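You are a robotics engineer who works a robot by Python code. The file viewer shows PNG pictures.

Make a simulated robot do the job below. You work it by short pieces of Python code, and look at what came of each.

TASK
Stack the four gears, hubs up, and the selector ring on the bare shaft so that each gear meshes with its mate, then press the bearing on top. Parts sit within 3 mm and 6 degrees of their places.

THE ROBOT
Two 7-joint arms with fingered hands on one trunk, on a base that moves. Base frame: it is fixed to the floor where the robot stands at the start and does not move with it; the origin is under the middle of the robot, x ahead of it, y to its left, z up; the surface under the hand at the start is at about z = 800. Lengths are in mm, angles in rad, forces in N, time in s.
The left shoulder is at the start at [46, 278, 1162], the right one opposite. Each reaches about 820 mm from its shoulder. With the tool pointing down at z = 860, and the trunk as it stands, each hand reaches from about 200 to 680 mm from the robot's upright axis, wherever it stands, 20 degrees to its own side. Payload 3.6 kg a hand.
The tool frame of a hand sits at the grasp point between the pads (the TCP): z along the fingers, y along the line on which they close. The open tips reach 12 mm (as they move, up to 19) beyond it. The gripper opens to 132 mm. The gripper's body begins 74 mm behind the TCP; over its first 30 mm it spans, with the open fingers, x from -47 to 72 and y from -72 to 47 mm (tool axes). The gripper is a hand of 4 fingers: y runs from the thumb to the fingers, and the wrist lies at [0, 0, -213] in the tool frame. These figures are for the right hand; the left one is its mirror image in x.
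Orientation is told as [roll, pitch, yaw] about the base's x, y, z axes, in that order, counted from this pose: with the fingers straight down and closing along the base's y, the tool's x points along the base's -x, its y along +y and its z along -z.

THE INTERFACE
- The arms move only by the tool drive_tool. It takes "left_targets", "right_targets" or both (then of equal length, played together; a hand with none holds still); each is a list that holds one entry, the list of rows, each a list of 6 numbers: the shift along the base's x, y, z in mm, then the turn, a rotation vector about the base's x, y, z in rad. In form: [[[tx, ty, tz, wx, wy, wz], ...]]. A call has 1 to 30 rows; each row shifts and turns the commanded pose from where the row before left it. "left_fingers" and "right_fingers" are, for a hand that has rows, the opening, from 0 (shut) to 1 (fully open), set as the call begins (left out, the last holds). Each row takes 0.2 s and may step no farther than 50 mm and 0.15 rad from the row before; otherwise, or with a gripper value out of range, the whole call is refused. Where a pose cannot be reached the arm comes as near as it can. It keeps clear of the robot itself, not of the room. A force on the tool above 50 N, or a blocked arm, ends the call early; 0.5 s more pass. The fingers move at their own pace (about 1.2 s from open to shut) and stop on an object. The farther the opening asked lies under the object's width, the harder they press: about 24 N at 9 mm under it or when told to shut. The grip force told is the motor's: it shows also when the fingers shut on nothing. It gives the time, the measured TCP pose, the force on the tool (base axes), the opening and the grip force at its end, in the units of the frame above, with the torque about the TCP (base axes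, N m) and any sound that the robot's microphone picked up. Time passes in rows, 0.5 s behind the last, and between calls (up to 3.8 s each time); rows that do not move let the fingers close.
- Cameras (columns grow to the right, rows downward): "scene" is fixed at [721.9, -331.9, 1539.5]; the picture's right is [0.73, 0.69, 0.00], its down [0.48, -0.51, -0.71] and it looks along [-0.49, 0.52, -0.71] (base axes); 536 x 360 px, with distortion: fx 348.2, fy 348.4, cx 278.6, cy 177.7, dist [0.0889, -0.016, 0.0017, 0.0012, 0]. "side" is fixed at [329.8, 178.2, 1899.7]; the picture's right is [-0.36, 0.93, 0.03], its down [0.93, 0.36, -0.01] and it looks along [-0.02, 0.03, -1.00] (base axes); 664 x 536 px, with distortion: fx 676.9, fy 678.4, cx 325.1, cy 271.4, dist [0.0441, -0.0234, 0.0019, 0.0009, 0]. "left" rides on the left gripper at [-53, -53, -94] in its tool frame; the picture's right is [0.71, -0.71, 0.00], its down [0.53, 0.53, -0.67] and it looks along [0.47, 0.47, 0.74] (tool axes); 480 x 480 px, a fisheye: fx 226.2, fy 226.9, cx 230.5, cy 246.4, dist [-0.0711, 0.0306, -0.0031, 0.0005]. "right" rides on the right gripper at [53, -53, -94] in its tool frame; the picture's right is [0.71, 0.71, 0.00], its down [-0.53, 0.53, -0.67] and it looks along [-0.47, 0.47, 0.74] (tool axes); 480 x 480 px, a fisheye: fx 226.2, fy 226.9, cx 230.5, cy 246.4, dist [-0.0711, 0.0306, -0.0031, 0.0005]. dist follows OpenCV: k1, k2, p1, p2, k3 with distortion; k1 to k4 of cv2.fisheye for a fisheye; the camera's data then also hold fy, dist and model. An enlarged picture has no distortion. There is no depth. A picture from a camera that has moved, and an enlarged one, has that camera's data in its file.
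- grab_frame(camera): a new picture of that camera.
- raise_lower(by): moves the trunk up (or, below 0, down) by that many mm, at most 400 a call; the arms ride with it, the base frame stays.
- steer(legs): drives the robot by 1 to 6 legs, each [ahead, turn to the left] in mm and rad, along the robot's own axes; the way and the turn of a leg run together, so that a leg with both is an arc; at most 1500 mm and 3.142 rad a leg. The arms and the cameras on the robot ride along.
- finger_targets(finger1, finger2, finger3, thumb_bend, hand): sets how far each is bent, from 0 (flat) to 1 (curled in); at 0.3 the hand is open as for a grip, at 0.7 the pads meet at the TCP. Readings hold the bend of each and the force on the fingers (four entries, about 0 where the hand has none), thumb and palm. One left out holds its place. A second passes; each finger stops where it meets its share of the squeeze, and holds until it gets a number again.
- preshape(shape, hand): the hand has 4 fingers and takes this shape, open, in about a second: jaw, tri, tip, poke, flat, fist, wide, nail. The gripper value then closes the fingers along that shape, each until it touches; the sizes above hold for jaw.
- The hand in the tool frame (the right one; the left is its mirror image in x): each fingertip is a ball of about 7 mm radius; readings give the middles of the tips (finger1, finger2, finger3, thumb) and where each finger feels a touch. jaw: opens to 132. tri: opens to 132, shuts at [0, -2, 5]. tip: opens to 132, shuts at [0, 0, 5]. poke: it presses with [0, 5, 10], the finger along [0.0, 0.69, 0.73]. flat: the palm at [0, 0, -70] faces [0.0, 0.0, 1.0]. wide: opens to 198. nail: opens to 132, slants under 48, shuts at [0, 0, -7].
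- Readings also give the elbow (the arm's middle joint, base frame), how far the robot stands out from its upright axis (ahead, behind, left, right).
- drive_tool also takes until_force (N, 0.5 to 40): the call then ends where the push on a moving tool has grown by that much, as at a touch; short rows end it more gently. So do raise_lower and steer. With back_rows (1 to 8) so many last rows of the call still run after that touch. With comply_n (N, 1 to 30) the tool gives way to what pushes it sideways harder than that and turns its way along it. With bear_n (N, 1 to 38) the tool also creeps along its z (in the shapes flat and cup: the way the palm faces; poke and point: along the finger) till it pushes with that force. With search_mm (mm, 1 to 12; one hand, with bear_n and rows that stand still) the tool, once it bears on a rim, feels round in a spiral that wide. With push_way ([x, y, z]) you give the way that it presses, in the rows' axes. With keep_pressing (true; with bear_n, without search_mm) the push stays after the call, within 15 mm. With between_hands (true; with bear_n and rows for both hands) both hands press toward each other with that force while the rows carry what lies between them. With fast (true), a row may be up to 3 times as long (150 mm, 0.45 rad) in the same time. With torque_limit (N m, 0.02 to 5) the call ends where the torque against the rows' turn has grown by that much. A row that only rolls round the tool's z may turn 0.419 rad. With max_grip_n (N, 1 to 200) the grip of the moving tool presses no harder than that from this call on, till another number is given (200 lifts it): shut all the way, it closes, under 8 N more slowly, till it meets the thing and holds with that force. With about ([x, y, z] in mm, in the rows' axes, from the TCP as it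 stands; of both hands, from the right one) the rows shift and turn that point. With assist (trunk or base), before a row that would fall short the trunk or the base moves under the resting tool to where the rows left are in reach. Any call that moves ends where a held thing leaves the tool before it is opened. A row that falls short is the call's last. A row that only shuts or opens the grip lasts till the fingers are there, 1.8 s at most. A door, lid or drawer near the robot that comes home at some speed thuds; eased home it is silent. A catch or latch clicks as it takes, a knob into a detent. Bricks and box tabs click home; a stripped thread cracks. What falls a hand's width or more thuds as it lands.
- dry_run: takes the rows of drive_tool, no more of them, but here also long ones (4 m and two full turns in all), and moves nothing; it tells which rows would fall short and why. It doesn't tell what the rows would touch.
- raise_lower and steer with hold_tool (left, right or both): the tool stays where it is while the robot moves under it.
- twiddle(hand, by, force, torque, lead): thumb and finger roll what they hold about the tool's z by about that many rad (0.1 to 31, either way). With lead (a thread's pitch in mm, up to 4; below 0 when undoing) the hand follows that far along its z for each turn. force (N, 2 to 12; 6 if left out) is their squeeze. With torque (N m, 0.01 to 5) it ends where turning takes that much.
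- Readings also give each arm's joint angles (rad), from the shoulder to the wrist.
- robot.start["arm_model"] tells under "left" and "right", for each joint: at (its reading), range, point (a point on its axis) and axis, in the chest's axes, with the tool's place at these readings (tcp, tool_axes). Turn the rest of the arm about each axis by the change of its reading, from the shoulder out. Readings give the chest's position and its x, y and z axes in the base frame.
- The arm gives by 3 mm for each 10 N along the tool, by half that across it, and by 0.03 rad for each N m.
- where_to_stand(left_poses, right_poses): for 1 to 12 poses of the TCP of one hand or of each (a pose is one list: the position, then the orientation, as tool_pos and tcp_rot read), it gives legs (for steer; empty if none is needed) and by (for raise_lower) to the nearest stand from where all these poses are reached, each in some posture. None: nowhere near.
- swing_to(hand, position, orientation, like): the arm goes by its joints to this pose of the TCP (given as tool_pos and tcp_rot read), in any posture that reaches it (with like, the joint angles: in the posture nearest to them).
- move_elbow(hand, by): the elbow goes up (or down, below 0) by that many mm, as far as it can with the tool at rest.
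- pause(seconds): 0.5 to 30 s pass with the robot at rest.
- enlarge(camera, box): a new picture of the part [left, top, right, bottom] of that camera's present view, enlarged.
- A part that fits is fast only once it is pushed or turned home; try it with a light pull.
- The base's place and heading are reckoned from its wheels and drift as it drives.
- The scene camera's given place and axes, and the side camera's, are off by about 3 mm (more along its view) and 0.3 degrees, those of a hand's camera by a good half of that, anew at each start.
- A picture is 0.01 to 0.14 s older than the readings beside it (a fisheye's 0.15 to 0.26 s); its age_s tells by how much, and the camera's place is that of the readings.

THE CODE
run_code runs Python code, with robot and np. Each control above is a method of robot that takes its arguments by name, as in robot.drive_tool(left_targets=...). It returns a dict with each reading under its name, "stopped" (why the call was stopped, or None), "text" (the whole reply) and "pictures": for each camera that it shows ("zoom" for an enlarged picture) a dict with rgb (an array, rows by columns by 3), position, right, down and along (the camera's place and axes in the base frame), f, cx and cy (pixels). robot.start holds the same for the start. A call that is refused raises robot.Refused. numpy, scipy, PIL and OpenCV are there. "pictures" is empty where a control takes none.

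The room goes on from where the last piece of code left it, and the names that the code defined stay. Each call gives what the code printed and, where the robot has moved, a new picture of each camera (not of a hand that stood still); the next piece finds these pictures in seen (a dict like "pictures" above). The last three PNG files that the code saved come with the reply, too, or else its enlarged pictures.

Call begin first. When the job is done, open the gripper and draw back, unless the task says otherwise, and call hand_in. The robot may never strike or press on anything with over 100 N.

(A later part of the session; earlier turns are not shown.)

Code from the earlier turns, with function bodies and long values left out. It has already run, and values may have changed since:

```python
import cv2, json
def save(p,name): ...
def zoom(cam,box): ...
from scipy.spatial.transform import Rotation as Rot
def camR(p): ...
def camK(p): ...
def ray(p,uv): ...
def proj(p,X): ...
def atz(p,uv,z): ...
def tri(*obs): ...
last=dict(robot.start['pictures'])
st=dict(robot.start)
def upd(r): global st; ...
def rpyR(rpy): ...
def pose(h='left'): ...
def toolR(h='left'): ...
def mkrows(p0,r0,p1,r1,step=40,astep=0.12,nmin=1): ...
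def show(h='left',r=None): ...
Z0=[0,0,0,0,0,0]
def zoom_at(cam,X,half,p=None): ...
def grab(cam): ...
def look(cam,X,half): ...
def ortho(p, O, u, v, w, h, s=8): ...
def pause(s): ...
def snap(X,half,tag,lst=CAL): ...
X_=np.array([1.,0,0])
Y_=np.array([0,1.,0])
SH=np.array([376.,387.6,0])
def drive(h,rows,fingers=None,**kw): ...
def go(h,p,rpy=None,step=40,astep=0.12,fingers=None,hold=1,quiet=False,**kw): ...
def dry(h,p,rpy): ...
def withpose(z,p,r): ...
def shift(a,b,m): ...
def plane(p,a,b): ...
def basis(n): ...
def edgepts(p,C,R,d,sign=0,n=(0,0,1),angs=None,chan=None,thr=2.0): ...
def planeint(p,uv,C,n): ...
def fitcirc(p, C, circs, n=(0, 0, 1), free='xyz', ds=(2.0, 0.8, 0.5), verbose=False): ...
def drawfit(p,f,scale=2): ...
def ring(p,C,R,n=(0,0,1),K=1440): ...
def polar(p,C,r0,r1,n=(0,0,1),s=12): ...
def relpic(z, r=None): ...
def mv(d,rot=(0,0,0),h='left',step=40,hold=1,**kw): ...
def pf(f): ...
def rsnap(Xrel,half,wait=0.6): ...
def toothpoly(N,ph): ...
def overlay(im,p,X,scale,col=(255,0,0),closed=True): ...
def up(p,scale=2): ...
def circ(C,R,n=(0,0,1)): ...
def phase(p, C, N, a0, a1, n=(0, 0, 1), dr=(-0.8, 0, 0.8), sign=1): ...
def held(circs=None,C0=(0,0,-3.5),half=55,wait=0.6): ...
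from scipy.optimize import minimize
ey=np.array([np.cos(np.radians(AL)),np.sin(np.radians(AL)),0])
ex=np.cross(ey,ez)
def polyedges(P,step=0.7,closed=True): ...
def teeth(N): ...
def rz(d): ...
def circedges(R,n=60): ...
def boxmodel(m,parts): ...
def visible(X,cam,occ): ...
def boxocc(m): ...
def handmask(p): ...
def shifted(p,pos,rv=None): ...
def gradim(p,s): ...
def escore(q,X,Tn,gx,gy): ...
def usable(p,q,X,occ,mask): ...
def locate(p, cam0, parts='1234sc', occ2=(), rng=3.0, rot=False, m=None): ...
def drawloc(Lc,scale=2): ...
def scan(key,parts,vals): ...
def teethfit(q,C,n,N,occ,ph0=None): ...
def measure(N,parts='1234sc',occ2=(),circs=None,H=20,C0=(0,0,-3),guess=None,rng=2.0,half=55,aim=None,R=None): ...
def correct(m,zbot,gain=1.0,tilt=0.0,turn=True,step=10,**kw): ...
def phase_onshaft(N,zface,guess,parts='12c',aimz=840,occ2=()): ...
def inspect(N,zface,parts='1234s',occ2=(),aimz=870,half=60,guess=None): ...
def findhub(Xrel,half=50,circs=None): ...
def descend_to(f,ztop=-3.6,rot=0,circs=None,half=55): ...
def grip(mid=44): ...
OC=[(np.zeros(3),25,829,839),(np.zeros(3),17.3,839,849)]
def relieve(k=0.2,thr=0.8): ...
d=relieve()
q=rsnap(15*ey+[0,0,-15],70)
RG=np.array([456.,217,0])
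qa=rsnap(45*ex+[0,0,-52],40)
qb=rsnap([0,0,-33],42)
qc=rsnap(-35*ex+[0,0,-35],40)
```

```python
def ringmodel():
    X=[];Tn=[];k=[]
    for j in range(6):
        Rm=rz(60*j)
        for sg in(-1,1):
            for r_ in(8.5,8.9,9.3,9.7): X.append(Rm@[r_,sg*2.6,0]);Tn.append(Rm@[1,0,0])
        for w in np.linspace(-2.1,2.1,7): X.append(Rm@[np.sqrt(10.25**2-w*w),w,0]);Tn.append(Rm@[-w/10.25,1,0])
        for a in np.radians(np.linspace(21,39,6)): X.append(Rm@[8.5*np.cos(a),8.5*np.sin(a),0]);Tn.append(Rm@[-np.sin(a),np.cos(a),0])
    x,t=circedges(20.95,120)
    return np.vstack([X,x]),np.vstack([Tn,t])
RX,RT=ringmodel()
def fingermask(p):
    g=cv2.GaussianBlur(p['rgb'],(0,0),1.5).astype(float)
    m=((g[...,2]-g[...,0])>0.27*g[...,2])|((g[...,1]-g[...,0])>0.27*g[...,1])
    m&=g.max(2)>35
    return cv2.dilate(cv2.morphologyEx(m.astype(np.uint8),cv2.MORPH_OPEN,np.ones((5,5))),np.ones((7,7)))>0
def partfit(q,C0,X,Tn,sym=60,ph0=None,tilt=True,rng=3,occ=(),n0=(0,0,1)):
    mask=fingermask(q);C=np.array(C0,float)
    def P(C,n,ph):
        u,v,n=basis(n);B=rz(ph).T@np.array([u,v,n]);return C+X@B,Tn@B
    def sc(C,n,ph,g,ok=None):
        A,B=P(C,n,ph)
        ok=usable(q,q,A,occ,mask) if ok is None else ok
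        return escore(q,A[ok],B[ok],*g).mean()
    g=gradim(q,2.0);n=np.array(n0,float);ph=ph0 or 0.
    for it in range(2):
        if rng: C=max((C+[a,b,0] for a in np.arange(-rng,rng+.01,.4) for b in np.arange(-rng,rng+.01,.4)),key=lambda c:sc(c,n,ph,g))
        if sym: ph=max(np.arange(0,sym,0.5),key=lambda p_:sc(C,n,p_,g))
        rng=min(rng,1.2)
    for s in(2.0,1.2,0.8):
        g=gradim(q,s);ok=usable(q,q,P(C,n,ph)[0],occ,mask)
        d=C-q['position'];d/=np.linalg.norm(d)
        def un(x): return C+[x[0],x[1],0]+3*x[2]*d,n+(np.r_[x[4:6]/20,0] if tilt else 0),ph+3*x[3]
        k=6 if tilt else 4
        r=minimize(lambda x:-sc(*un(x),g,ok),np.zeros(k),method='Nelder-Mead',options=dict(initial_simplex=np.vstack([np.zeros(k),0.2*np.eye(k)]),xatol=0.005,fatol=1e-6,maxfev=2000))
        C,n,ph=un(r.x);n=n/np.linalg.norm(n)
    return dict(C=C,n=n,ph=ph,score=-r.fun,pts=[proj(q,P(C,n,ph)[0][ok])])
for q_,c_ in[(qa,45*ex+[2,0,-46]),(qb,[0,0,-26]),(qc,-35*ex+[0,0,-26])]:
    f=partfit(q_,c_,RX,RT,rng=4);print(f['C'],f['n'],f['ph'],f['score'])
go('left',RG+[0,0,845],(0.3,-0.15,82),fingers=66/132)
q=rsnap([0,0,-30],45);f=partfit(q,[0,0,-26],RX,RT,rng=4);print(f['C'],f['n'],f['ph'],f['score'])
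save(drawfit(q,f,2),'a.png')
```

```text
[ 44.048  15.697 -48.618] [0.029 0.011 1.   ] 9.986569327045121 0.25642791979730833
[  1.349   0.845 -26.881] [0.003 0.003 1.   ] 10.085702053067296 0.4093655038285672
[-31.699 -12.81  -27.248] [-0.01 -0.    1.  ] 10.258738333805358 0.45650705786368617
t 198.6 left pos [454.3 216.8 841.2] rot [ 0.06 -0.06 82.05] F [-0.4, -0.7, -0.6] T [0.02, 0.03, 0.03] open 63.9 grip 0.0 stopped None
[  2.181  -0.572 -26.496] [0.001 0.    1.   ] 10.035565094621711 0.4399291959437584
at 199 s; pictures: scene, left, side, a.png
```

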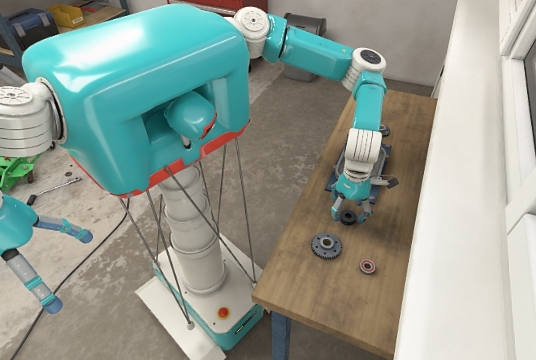

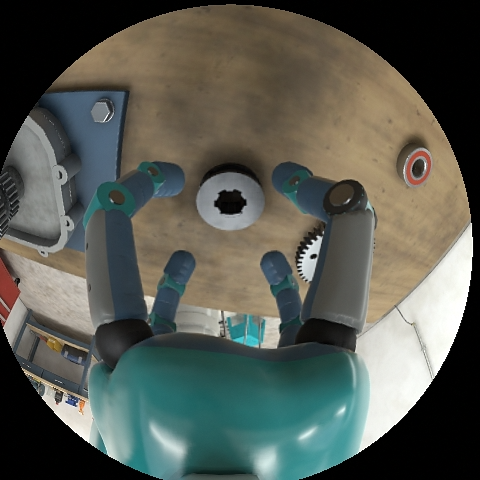

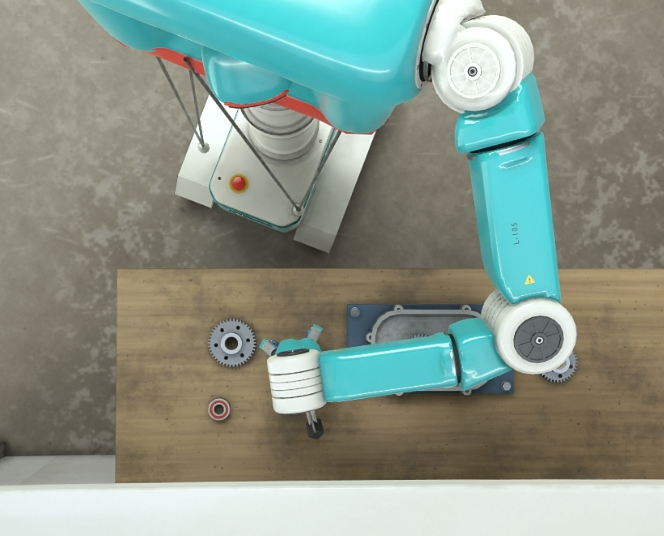

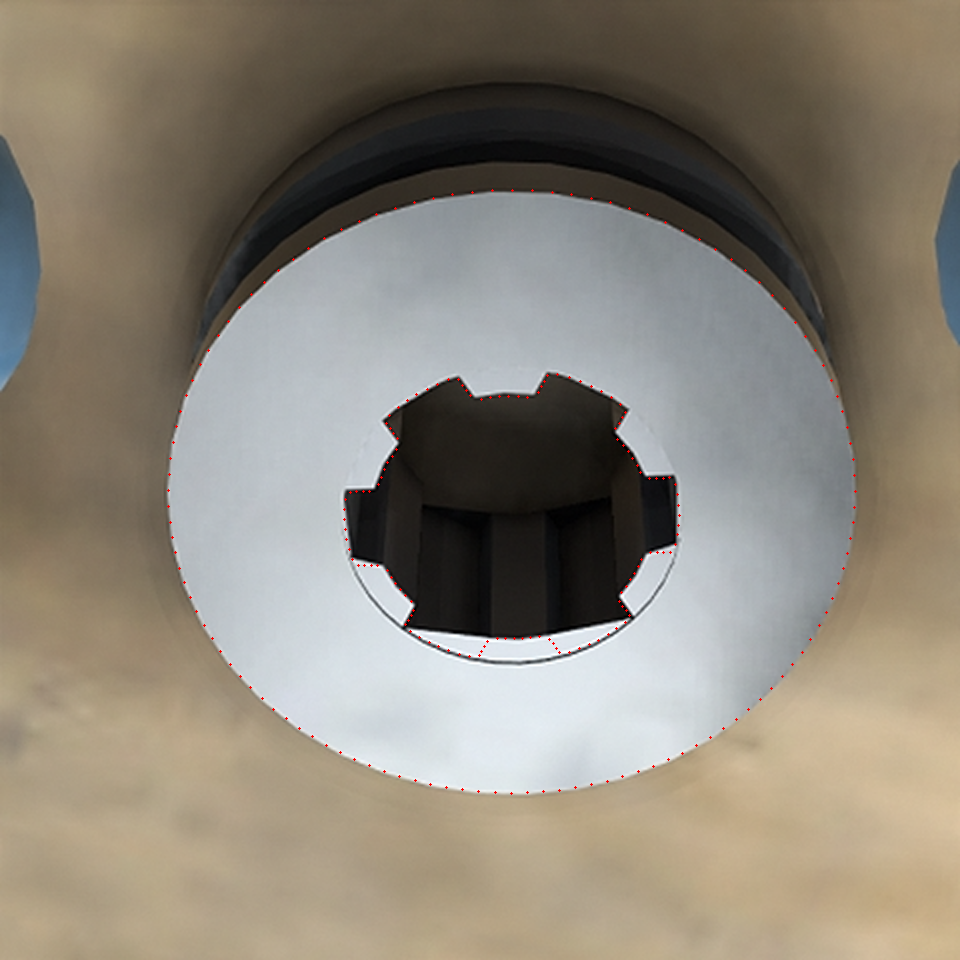

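```python
mv(np.r_[f['C'][:2],f['C'][2]+3],step=6,until_force=4)
q=rsnap([0,0,-5],52);f=partfit(q,[0,0,-3],RX,RT,rng=3,ph0=10,tilt=False);print(f['C'],f['n'],f['ph'],f['score'])
r=mv(np.r_[f['C'][:2],f['C'][2]-1.6],step=1,until_force=2.5)
q=rsnap([0,0,-3],52);f=partfit(q,[0,0,1.6],RX,RT,rng=2,ph0=10,tilt=False);print(f['C'],f['n'],f['ph'],f['score'])
save(drawfit(q,f,2),'a.png')
```

```text
t 201.0 left pos [457.9 216.3 817.9] rot [ 0.06 -0.06 81.93] F [0.9, 0.7, 0.5] T [0.0, 0.01, 0.03] open 65.4 grip 0.1 stopped None
[-0.25   0.301 -4.163] [0. 0. 1.] 10.12394695391319 0.4658043411305607
t 203.5 left pos [458.1 216.1 812.8] rot [ 0.06  0.   81.93] F [0.8, -0.1, 0.5] T [-0.01, 0.01, 0.02] open 65.5 grip 0.1 stopped None
[-0.726 -0.984  1.494] [0. 0. 1.] 10.235010951506041 0.46002510761705845
at 204 s; pictures: scene, left, side, a.png
```

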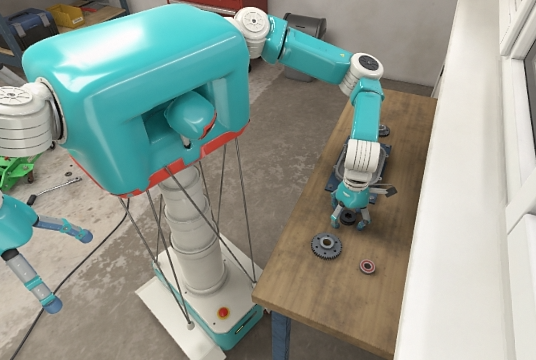

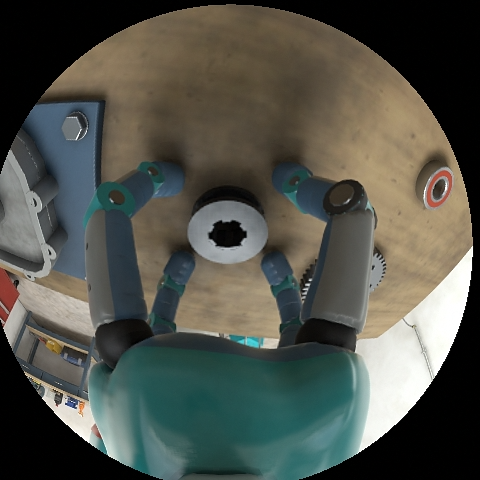

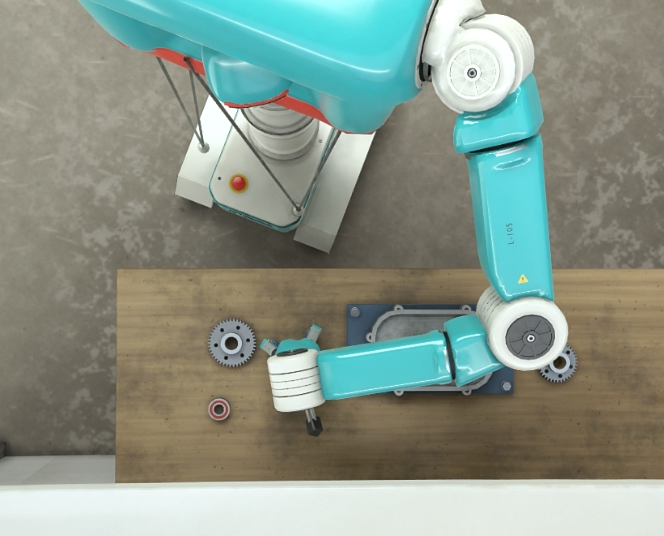

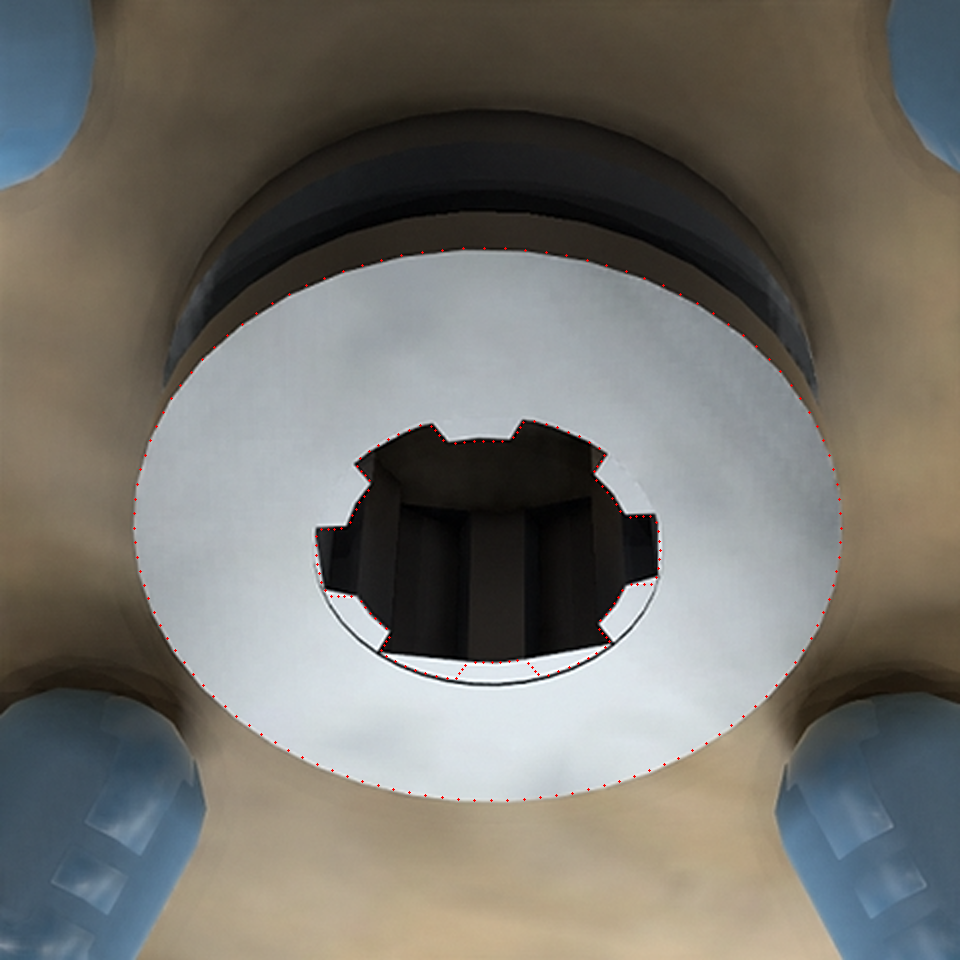

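```python
grip(52)
mv([0,0,24],step=8)
q=rsnap([0,0,-3],52);f=partfit(q,[0,0,1.6],RX,RT,rng=2,ph0=10);print(f['C'],f['n'],f['ph'],f['score'],st['left_mean force'],st['left_finger forces'])
save(drawfit(q,f,2),'a.png')
```

```text
[0.1, 0.0, 0.3, 0.0, 0.0, 0.0] [0.06, -0.22, 0.51]
t 208.3 left pos [457.1 216.8 814.5] rot [ 0.06 -0.06 81.93] F [0.4, 0.3, 0.5] T [0.0, 0.0, 0.0] open 38.2 grip 24.0 stopped None
[21.2, 20.2, 21.0, 0.0, 21.4, 0.0] [[-19.7, -0.3, 4.1], [0.0, 19.9, 3.7], [20.8, -0.2, 4.3], [0.0, -20.9, 4.0]] [0.02, -0.01, 0.33]
t 209.6 left pos [458.7 217.7 836.2] rot [ 0.06 -0.06 81.93] F [0.3, 1.1, -1.9] T [-0.02, -0.04, 0.01] open 38.2 grip 23.8 stopped None
[-0.453 -1.139  2.521] [ 0.009 -0.008  1.   ] 8.701486408925241 0.3823658662412139 [-0.73, 0.0, -1.13] [21.2, 20.0, 21.0, 0.0, 21.1, 0.0]
at 210 s; pictures: scene, left, side, a.png
```

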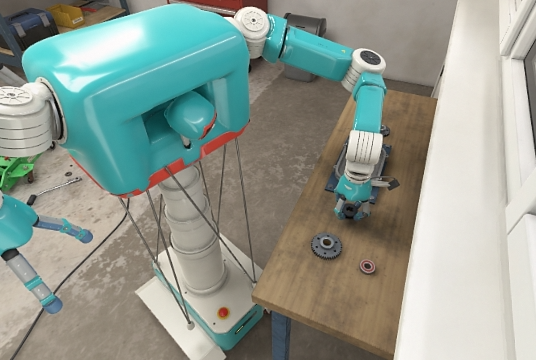

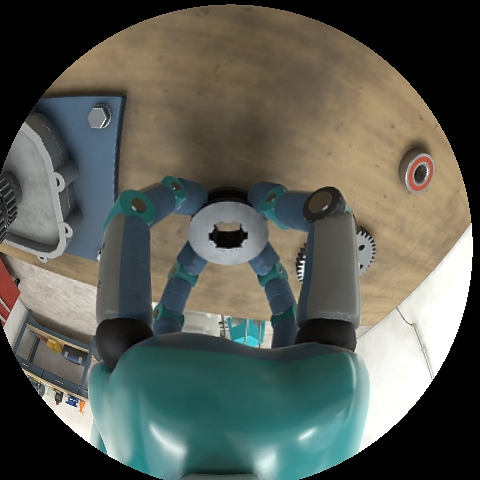

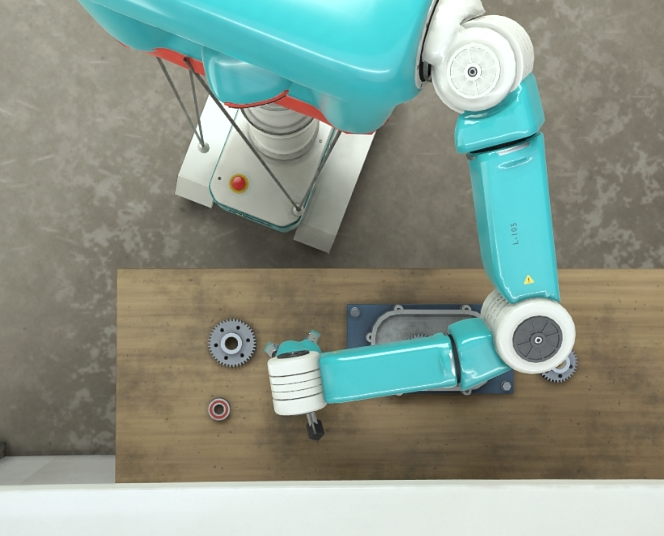

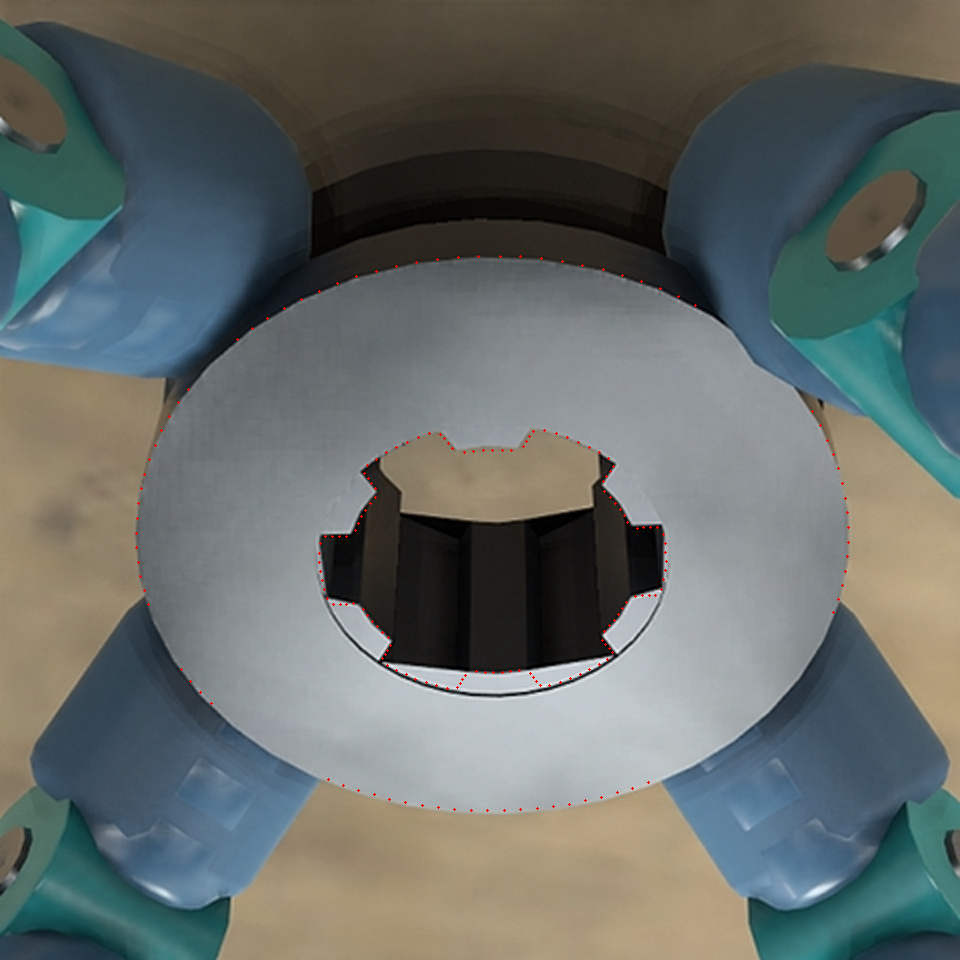

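```python
def ringmodel(dz=-0.3,hw=2.5,ro=10.2,ri=8.5):
    X=[];Tn=[]
    for j in range(6):
        Rm=rz(60*j)
        for sg in(-1,1):
            for r_ in(8.5,8.8,9.1,9.4,9.7): X.append(Rm@[r_,sg*hw,dz]);Tn.append(Rm@[1,0,0])
        for w in np.linspace(-2.1,2.1,7): X.append(Rm@[np.sqrt(ro**2-w*w),w,dz]);Tn.append(Rm@[-w/ro,1,0])
        for a in np.radians(np.linspace(21,39,6)): X.append(Rm@[ri*np.cos(a),ri*np.sin(a),dz]);Tn.append(Rm@[-np.sin(a),np.cos(a),0])
    x,t=circedges(20.95,120)
    return np.vstack([X,x]),np.vstack([Tn,t])
best=[]
for dz in(0,-0.2,-0.35,-0.5):
    for hw in(2.4,2.5,2.6):
        X,Tn=ringmodel(dz,hw)
        a=partfit(qb,[1.35,.85,-26.9],X,Tn,sym=0,ph0=10,rng=0,tilt=False);b=partfit(qc,[-31.7,-12.8,-27.2],X,Tn,sym=0,ph0=10,rng=0,tilt=False)
        best.append((a['score']+b['score'],dz,hw))
print(max(best));RX,RT=ringmodel(*max(best)[1:])
def measure2(model,H,C0,sym,want,parts='1234s',occ2=(),guess=None,rng=2.0,R=22,aim=None,half=52,occ=()):
    q=rsnap([0,0,-3],half)
    f=partfit(q,C0,*model,sym=sym,rng=1.6,ph0=want or 0,occ=occ)
    tcp=(np.array(st['left_tool_pos'])-SH) if guess is None else np.array(guess,float)
    q2=relpic(zoom_at('left',(np.r_[24*ey[:2],880] if aim is None else aim)-tcp,55,p=relpic(last['left'])))
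    Cb=tcp+f['C']
    Lc=locate(q2,tcp+q2['position'],parts=parts,occ2=list(occ2)+[(Cb,R,Cb[2]-H,Cb[2])],rng=rng,rot=True)
    dr=Rot.from_rotvec(Lc['rv'])
    top=Lc['cam']+dr.apply(f['C']-q['position']);n=dr.apply(f['n']);bot=top-H*n
    out=dict(top=top,bot=bot,n=n,tcp=Lc['cam']+dr.apply(-q['position']),Lc=Lc,q=q,f=f,dr=dr)
    s='top %s bot %s tilt(deg) %s inhand %s sc %.2f | loc score %.3f n=%d rv %s'%(top.round(2),bot.round(2),np.degrees(n[:2]).round(2),f['C'].round(2),f['score'],Lc['score'],len(Lc['X']),np.degrees(Lc['rv']).round(2))
    if sym:
        out['dph']=(want-f['ph']-np.degrees(Lc['rv'][2])+sym/2)%sym-sym/2;s+=' | turn needed %.2f'%out['dph']
    print(s);save(np.hstack([drawfit(q,f,2),drawloc(Lc,2)]),'a.png')
    return out
go('left',RG+[0,0,1000],(0.06,-0.06,82),step=30)
go('left',SH+[0,0,1000],(0.3,-0.15,64.5),step=30)
OC=[(np.zeros(3),25,829,839),(np.zeros(3),29.3,849,859),(np.zeros(3),17.3,859,869)]
kw=dict(model=(RX,RT),H=16,C0=[-0.8,-0.9,2.4],sym=60,want=51.,occ2=OC)
m=measure2(rng=2.8,**kw)
g=correct(m,945,tilt=0.6)
m=measure2(guess=g,**kw)
```

```text
(np.float64(0.9379000416799896), -0.35, 2.6)
t 212.1 left pos [454.3 218.2 998.2] rot [ 0.06 -0.06 81.93] F [-0.1, -0.6, -1.5] T [-0.04, -0.01, -0.03] open 38.2 grip 24.1 stopped None
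t 214.2 left pos [375.9 388.  997.5] rot [-0.06  0.06 64.92] F [-0.5, 0.0, -1.1] T [0.02, -0.01, 0.0] open 38.2 grip 24.2 stopped None
top [   1.48   -0.11 1001.56] bot [  1.4   -0.09 985.56] tilt(deg) [ 0.27 -0.09] inhand [-0.65 -0.89  2.93] sc 0.40 | loc score 0.356 n=551 rv [-0.19  0.23  0.64] | turn needed -1.26
t 216.5 left pos [373.  388.3 955. ] rot [-0.46 -0.23 63.31] F [0.6, -0.7, -1.2] T [0.01, -0.01, 0.01] open 38.2 grip 23.9 stopped None
top [ -1.65  -0.92 959.92] bot [ -1.51  -0.84 943.92] tilt(deg) [-0.51 -0.28] inhand [-0.66 -0.92  2.98] sc 0.37 | loc score 0.326 n=396 rv [-0.01  0.01  0.56] | turn needed 0.37
at 217 s; pictures: scene, left, side, a.png
```

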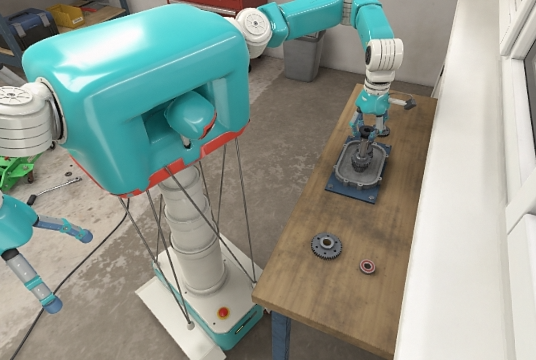

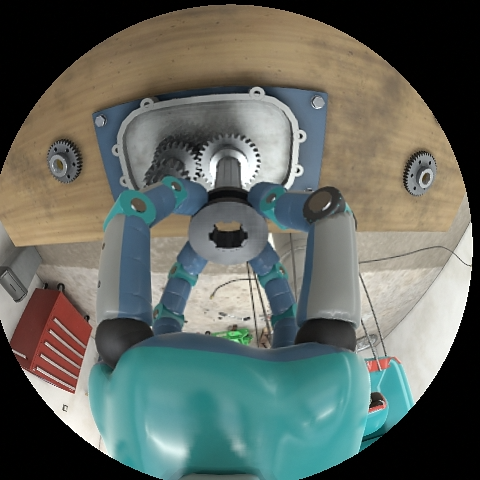

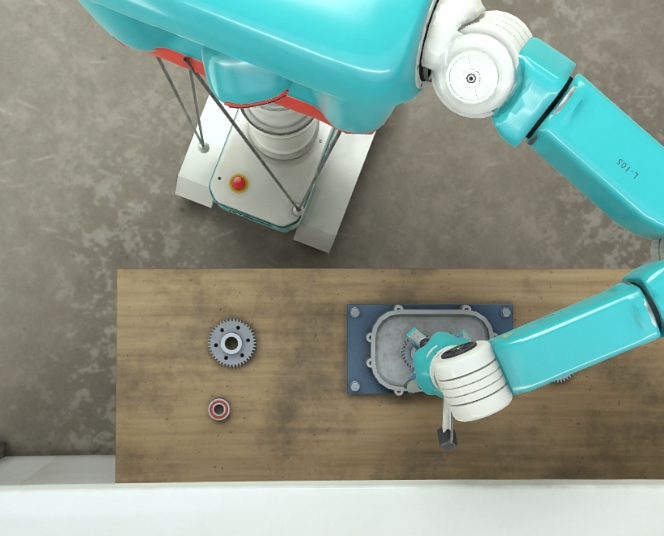

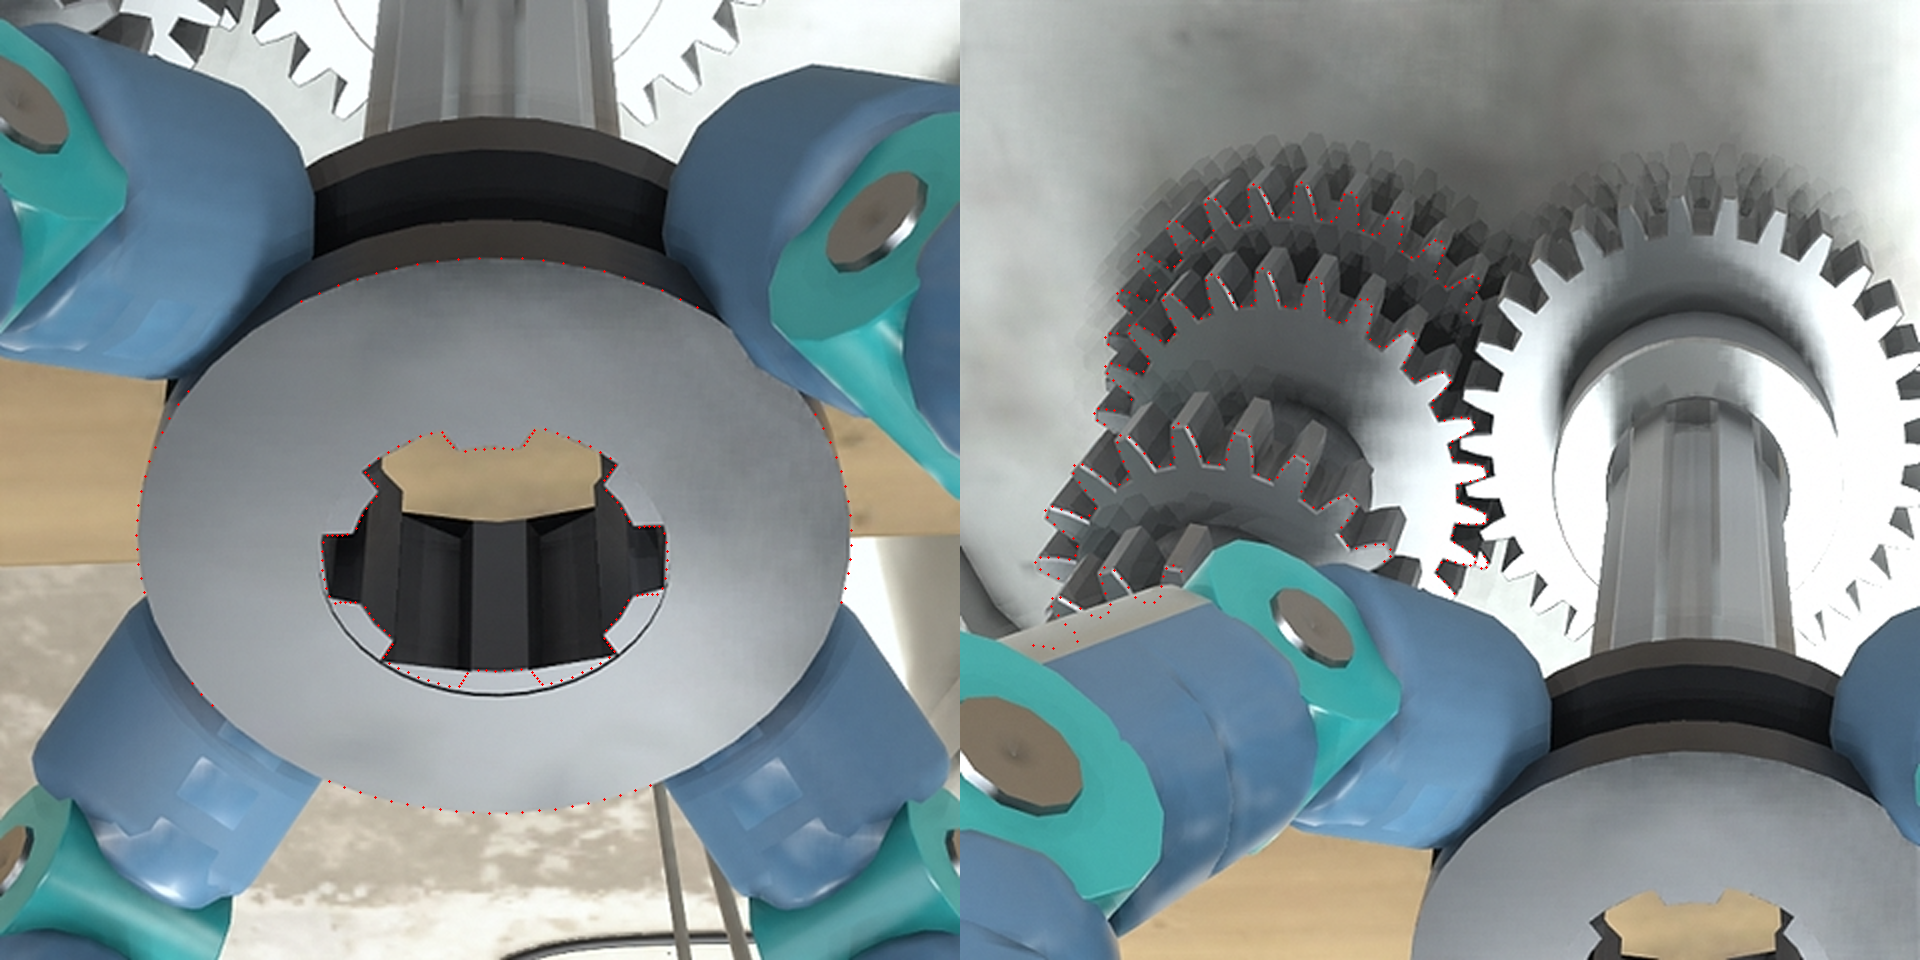

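```python
BIAS=np.array([0.2,0.05,0])
def servo(meas,m,zbot,tol=0.35,n=6,gain=0.75,**k):
    for i in range(n):
        mm=dict(m);mm['bot']=m['bot']-BIAS;mm['tcp']=m['tcp']-BIAS
        if np.linalg.norm(mm['bot'][:2])<tol and abs(m['bot'][2]-zbot)<1.0 and abs(m.get('dph',0))<0.8: break
        g=correct(mm,zbot,gain=gain,step=3,turn=abs(m.get('dph',0))>0.5,quiet=True,**k)+BIAS
        m=meas(g);print('   F',st['left_mean force'],st['stopped'])
    return m
meas=lambda g:measure2(guess=g,**kw)
m=servo(meas,m,941.5)
```

```text
top [  0.13   0.05 957.26] bot [  0.29   0.04 941.26] tilt(deg) [-0.59  0.03] inhand [-0.78 -0.88  2.94] sc 0.40 | loc score 0.317 n=371 rv [-0.14  0.05  0.7 ] | turn needed 0.28
   F [0.25, -0.03, -0.84] None
at 219 s; pictures: scene, side, a.png
```

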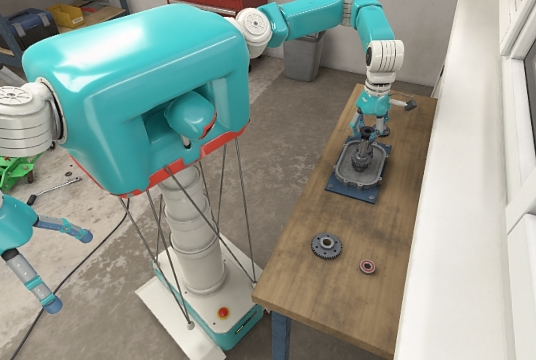

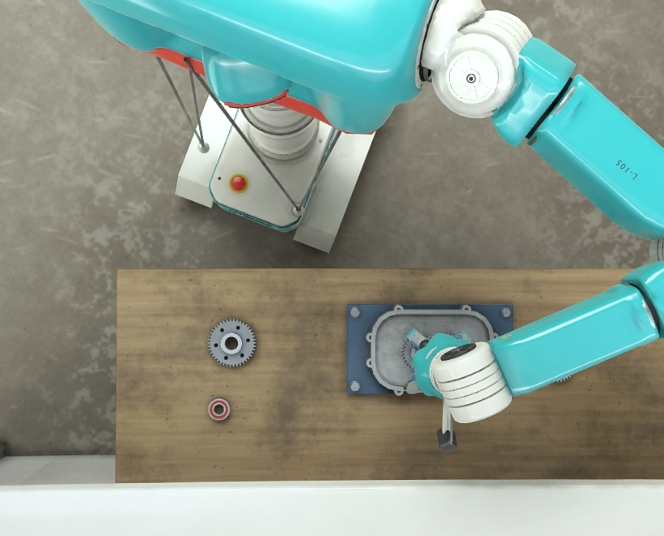

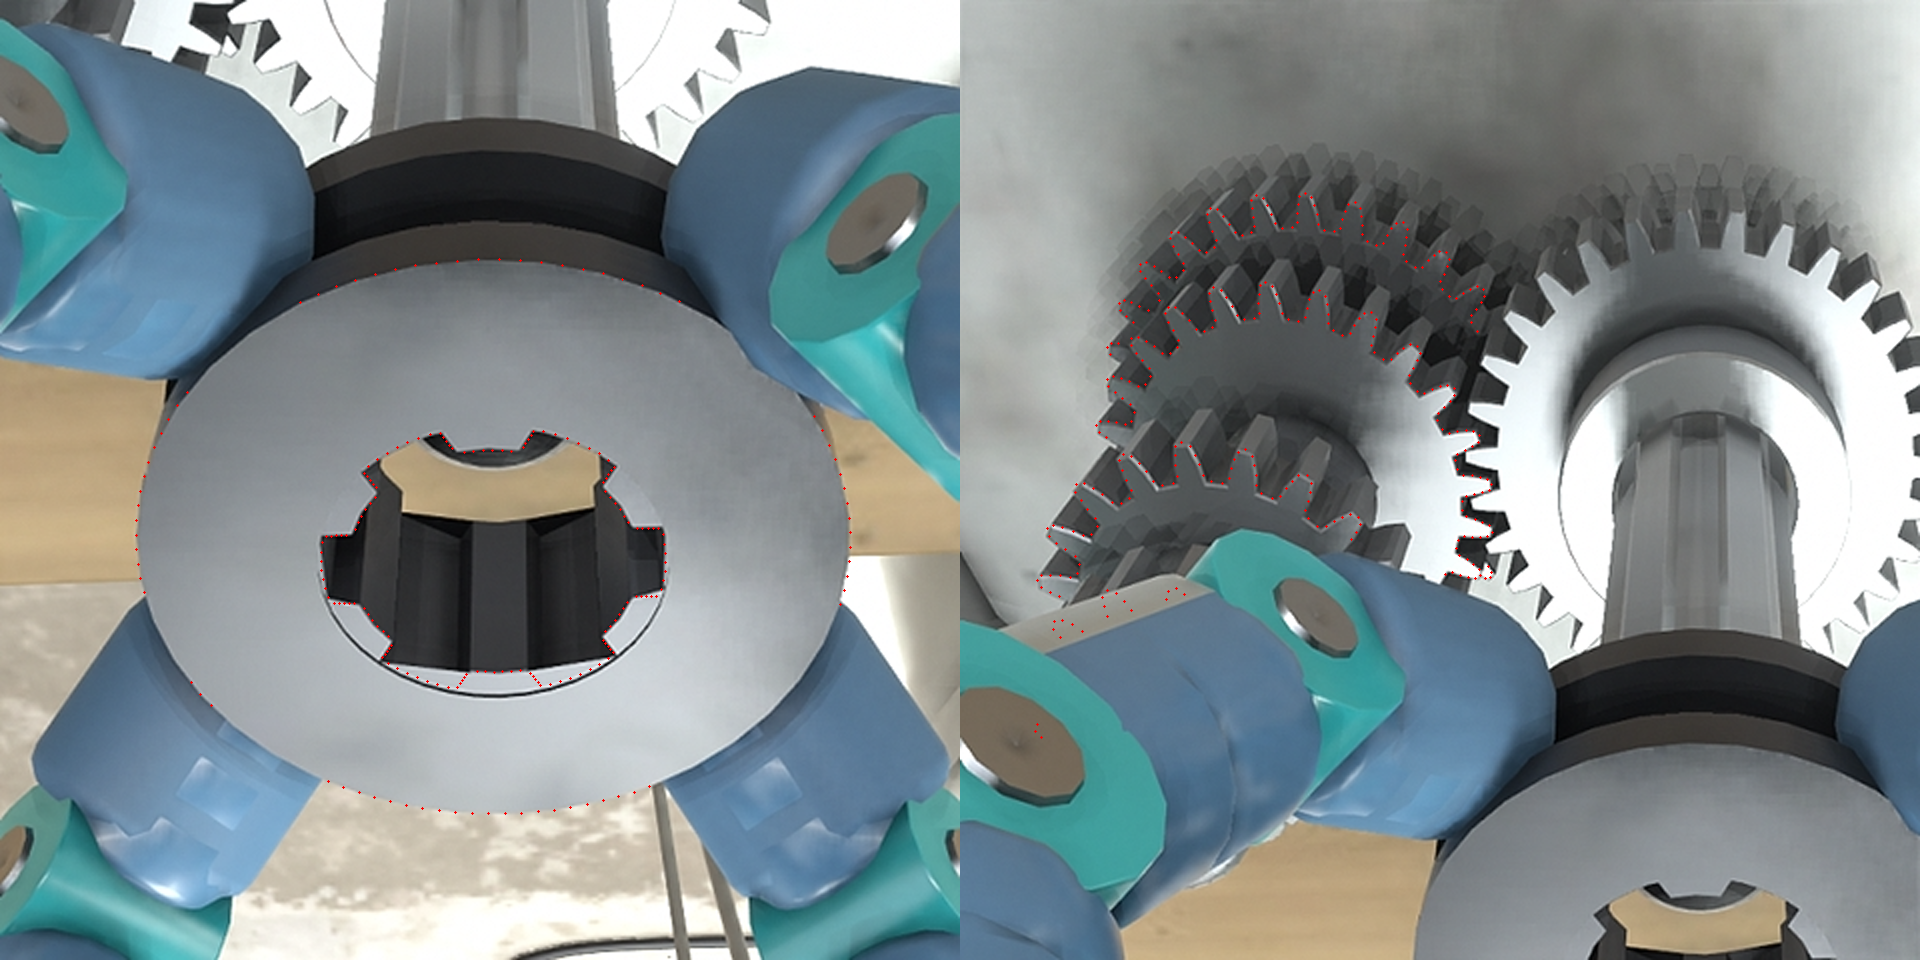

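```python
r=mv([0,0,927.3-m['bot'][2]],step=1.5,until_force=4)
m=meas(m['tcp']+[0,0,927.3-m['bot'][2]]);print(st['left_mean force'])
if not r['stopped']:
    m=servo(meas,m,926.8,until_force=4)
    z0=st['left_tool_pos'][2]
    r=mv([0,0,-8],step=0.7,until_force=4)
    m=meas(m['tcp']+[0,0,st['left_tool_pos'][2]-z0]);print(st['left_mean force'])
```

```text
t 221.3 left pos [374.3 388.1 939.9] rot [-0.46 -0.23 63.31] F [-0.1, 0.0, -1.8] T [-0.03, -0.02, 0.0] open 38.2 grip 24.3 stopped None
top [ -0.45  -0.23 943.14] bot [ -0.13  -0.22 927.15] tilt(deg) [-1.15 -0.03] inhand [-0.72 -0.9   2.91] sc 0.37 | loc score 0.304 n=340 rv [ 0.04 -0.08  0.58] | turn needed 0.20
[-0.4, -0.14, -1.26]
top [ -0.31  -0.22 943.28] bot [  0.01  -0.19 927.29] tilt(deg) [-1.14 -0.1 ] inhand [-0.72 -0.91  2.87] sc 0.37 | loc score 0.302 n=339 rv [ 0.01 -0.07  0.7 ] | turn needed 0.12
   F [0.25, 0.58, -1.29] None
t 226.5 left pos [374.9 387.2 931.3] rot [-0.34 -0.23 63.31] F [0.2, 1.7, -1.1] T [0.04, 0.06, 0.03] open 38.8 grip 24.4 stopped None
top [ -0.51  -0.29 934.55] bot [ -0.12  -0.26 918.56] tilt(deg) [-1.4 -0.1] inhand [-0.63 -0.84  2.95] sc 0.34 | loc score 0.282 n=338 rv [ 0.11 -0.32  0.39] | turn needed 0.38
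[-0.46, 1.7, -0.96]
at 227 s; pictures: scene, left, side, a.png
```

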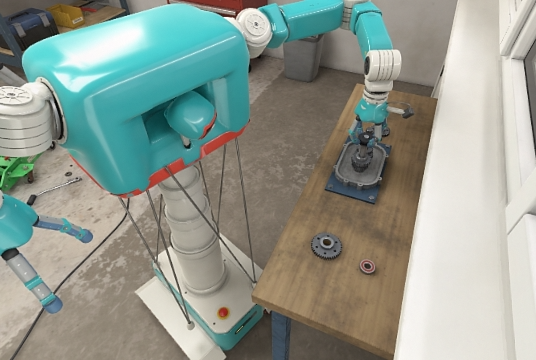

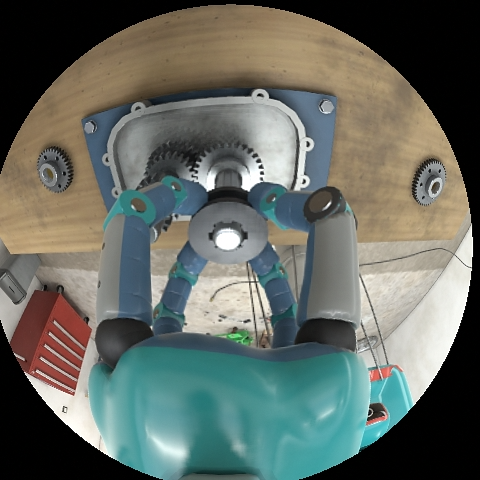

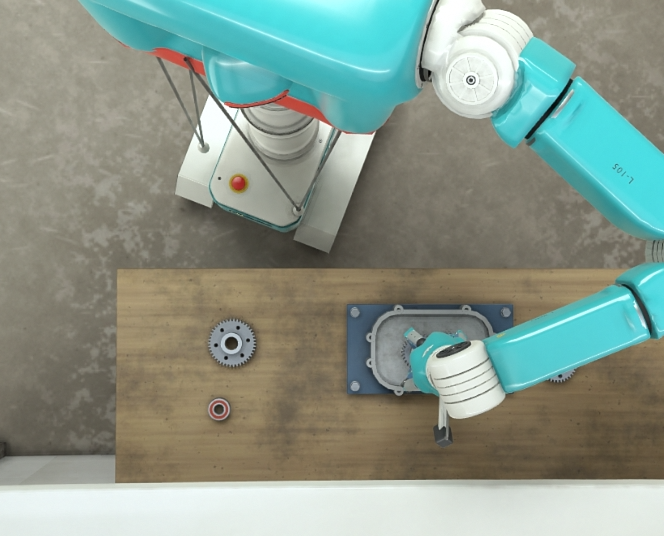

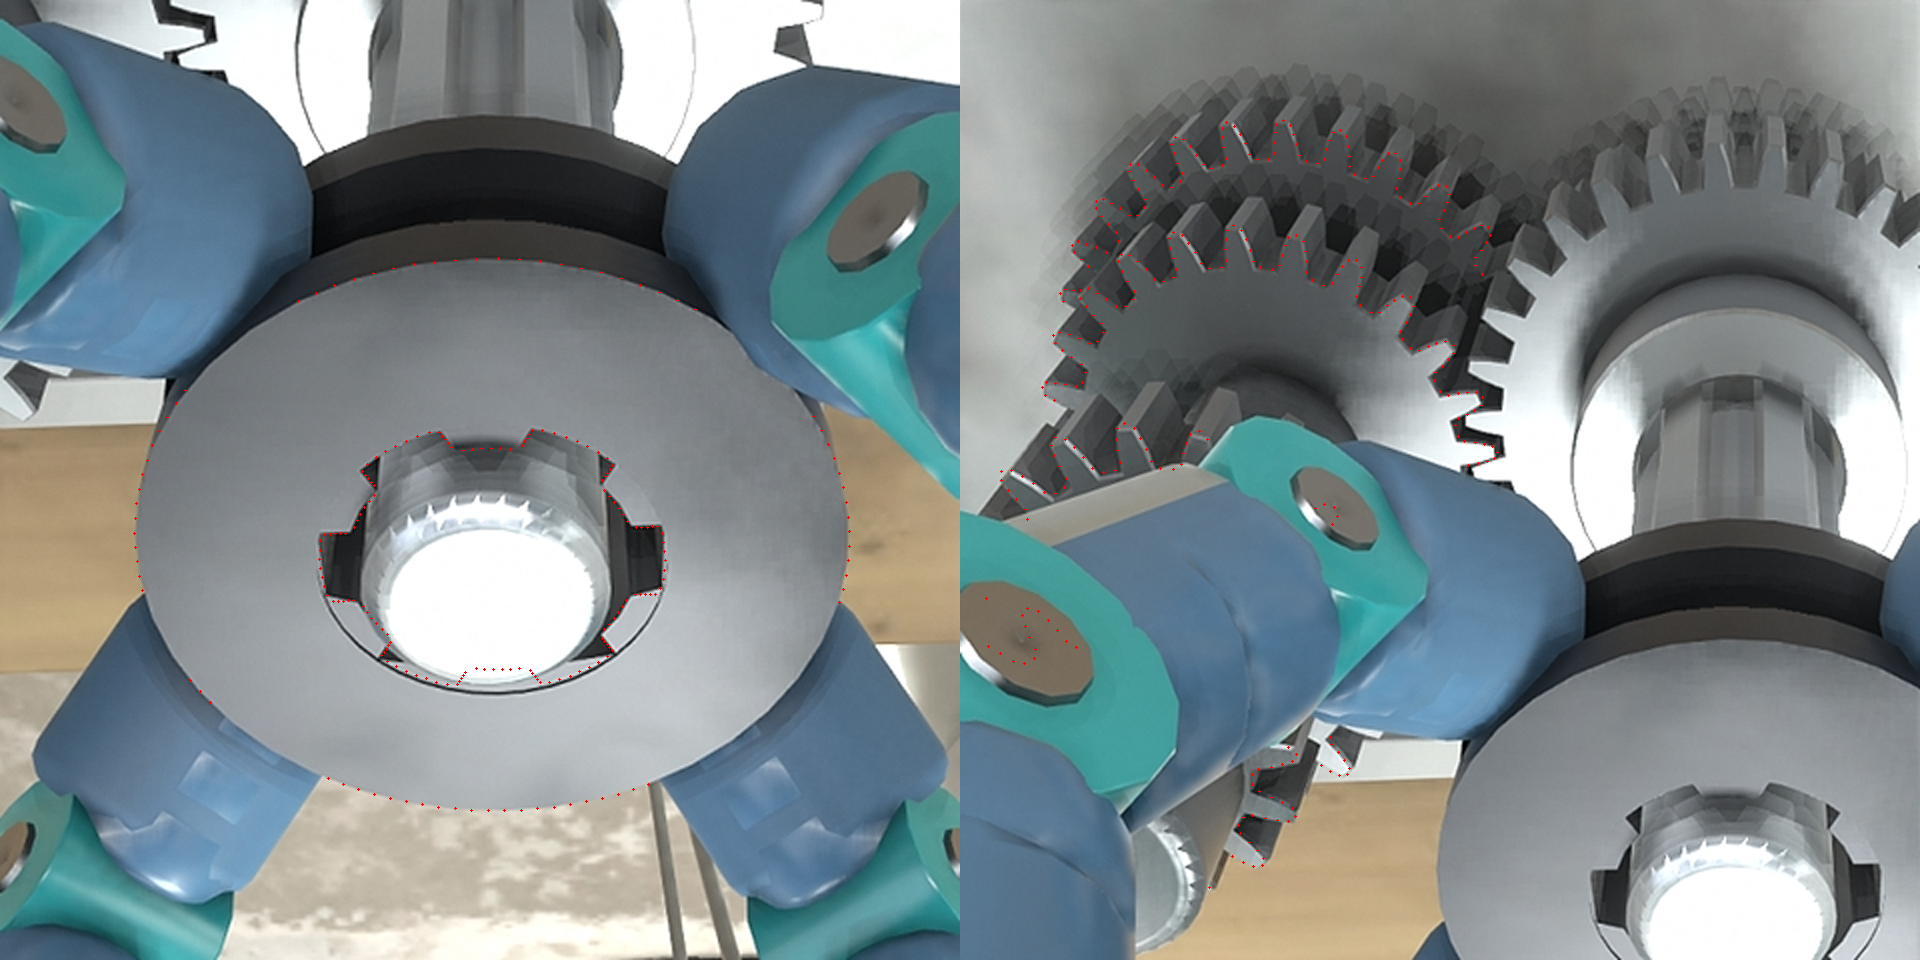

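```python
d=relieve();mv(d+[0.1,0,-4],rot=(0,0.7,0),step=1.5,until_force=5)
for dz in(-14,-14,-14):
    d=relieve()+[0,0,dz];r=mv(d,step=2.5,until_force=5)
    if r['stopped']: break
if not r['stopped']:
    d=relieve();r=mv(d+[0,0,-9],step=0.7,until_force=5)
pause(0.5);print(st['left_mean force'],st['left_finger forces'])
q=rsnap(15*ey+[0,0,-10],70);save(up(q),'b.png')
z=look('scene',SH+[0,0,870],30);save(up(z),'c.png')
```

```text
F [-0.63  1.82 -1.22] shift [0.    0.364]
t 228.9 left pos [375.8 388.6 927.1] rot [ 0.11  0.   63.31] F [-0.1, -2.0, -1.0] T [0.0, 0.0, 0.04] open 38.6 grip 24.1 stopped None
F [-0.38 -1.58 -0.58] shift [ 0.    -0.316]
t 231.3 left pos [376.3 388.5 913.1] rot [ 0.11  0.   63.31] F [0.0, -0.4, -1.0] T [0.0, -0.01, -0.02] open 38.3 grip 23.8 stopped None
F [-0.38  1.26 -0.82] shift [0.    0.252]
t 233.7 left pos [376.5 387.2 899.6] rot [ 0.11  0.   63.31] F [-1.3, -0.2, -0.5] T [0.04, 0.01, 0.01] open 38.5 grip 23.9 stopped None
F [-1.86 -0.13 -0.93] shift [-0.372  0.   ]
t 235.4 left pos [374.3 388.9 897.8] rot [ 0.11  0.   63.31] F [-0.4, 1.1, -0.4] T [0.03, -0.01, 0.02] open 38.5 grip 24.0 stopped stopped in row 4 (left hand): the force on the tool changed by as much as was asked; the commanded pose now lies on the row's line, as far along as the tool got
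[-0.81, 0.11, -1.38] [22.6, 21.6, 22.5, 0.1, 19.8, 0.1]
at 237 s; pictures: scene, left, side, b.png, c.png
```

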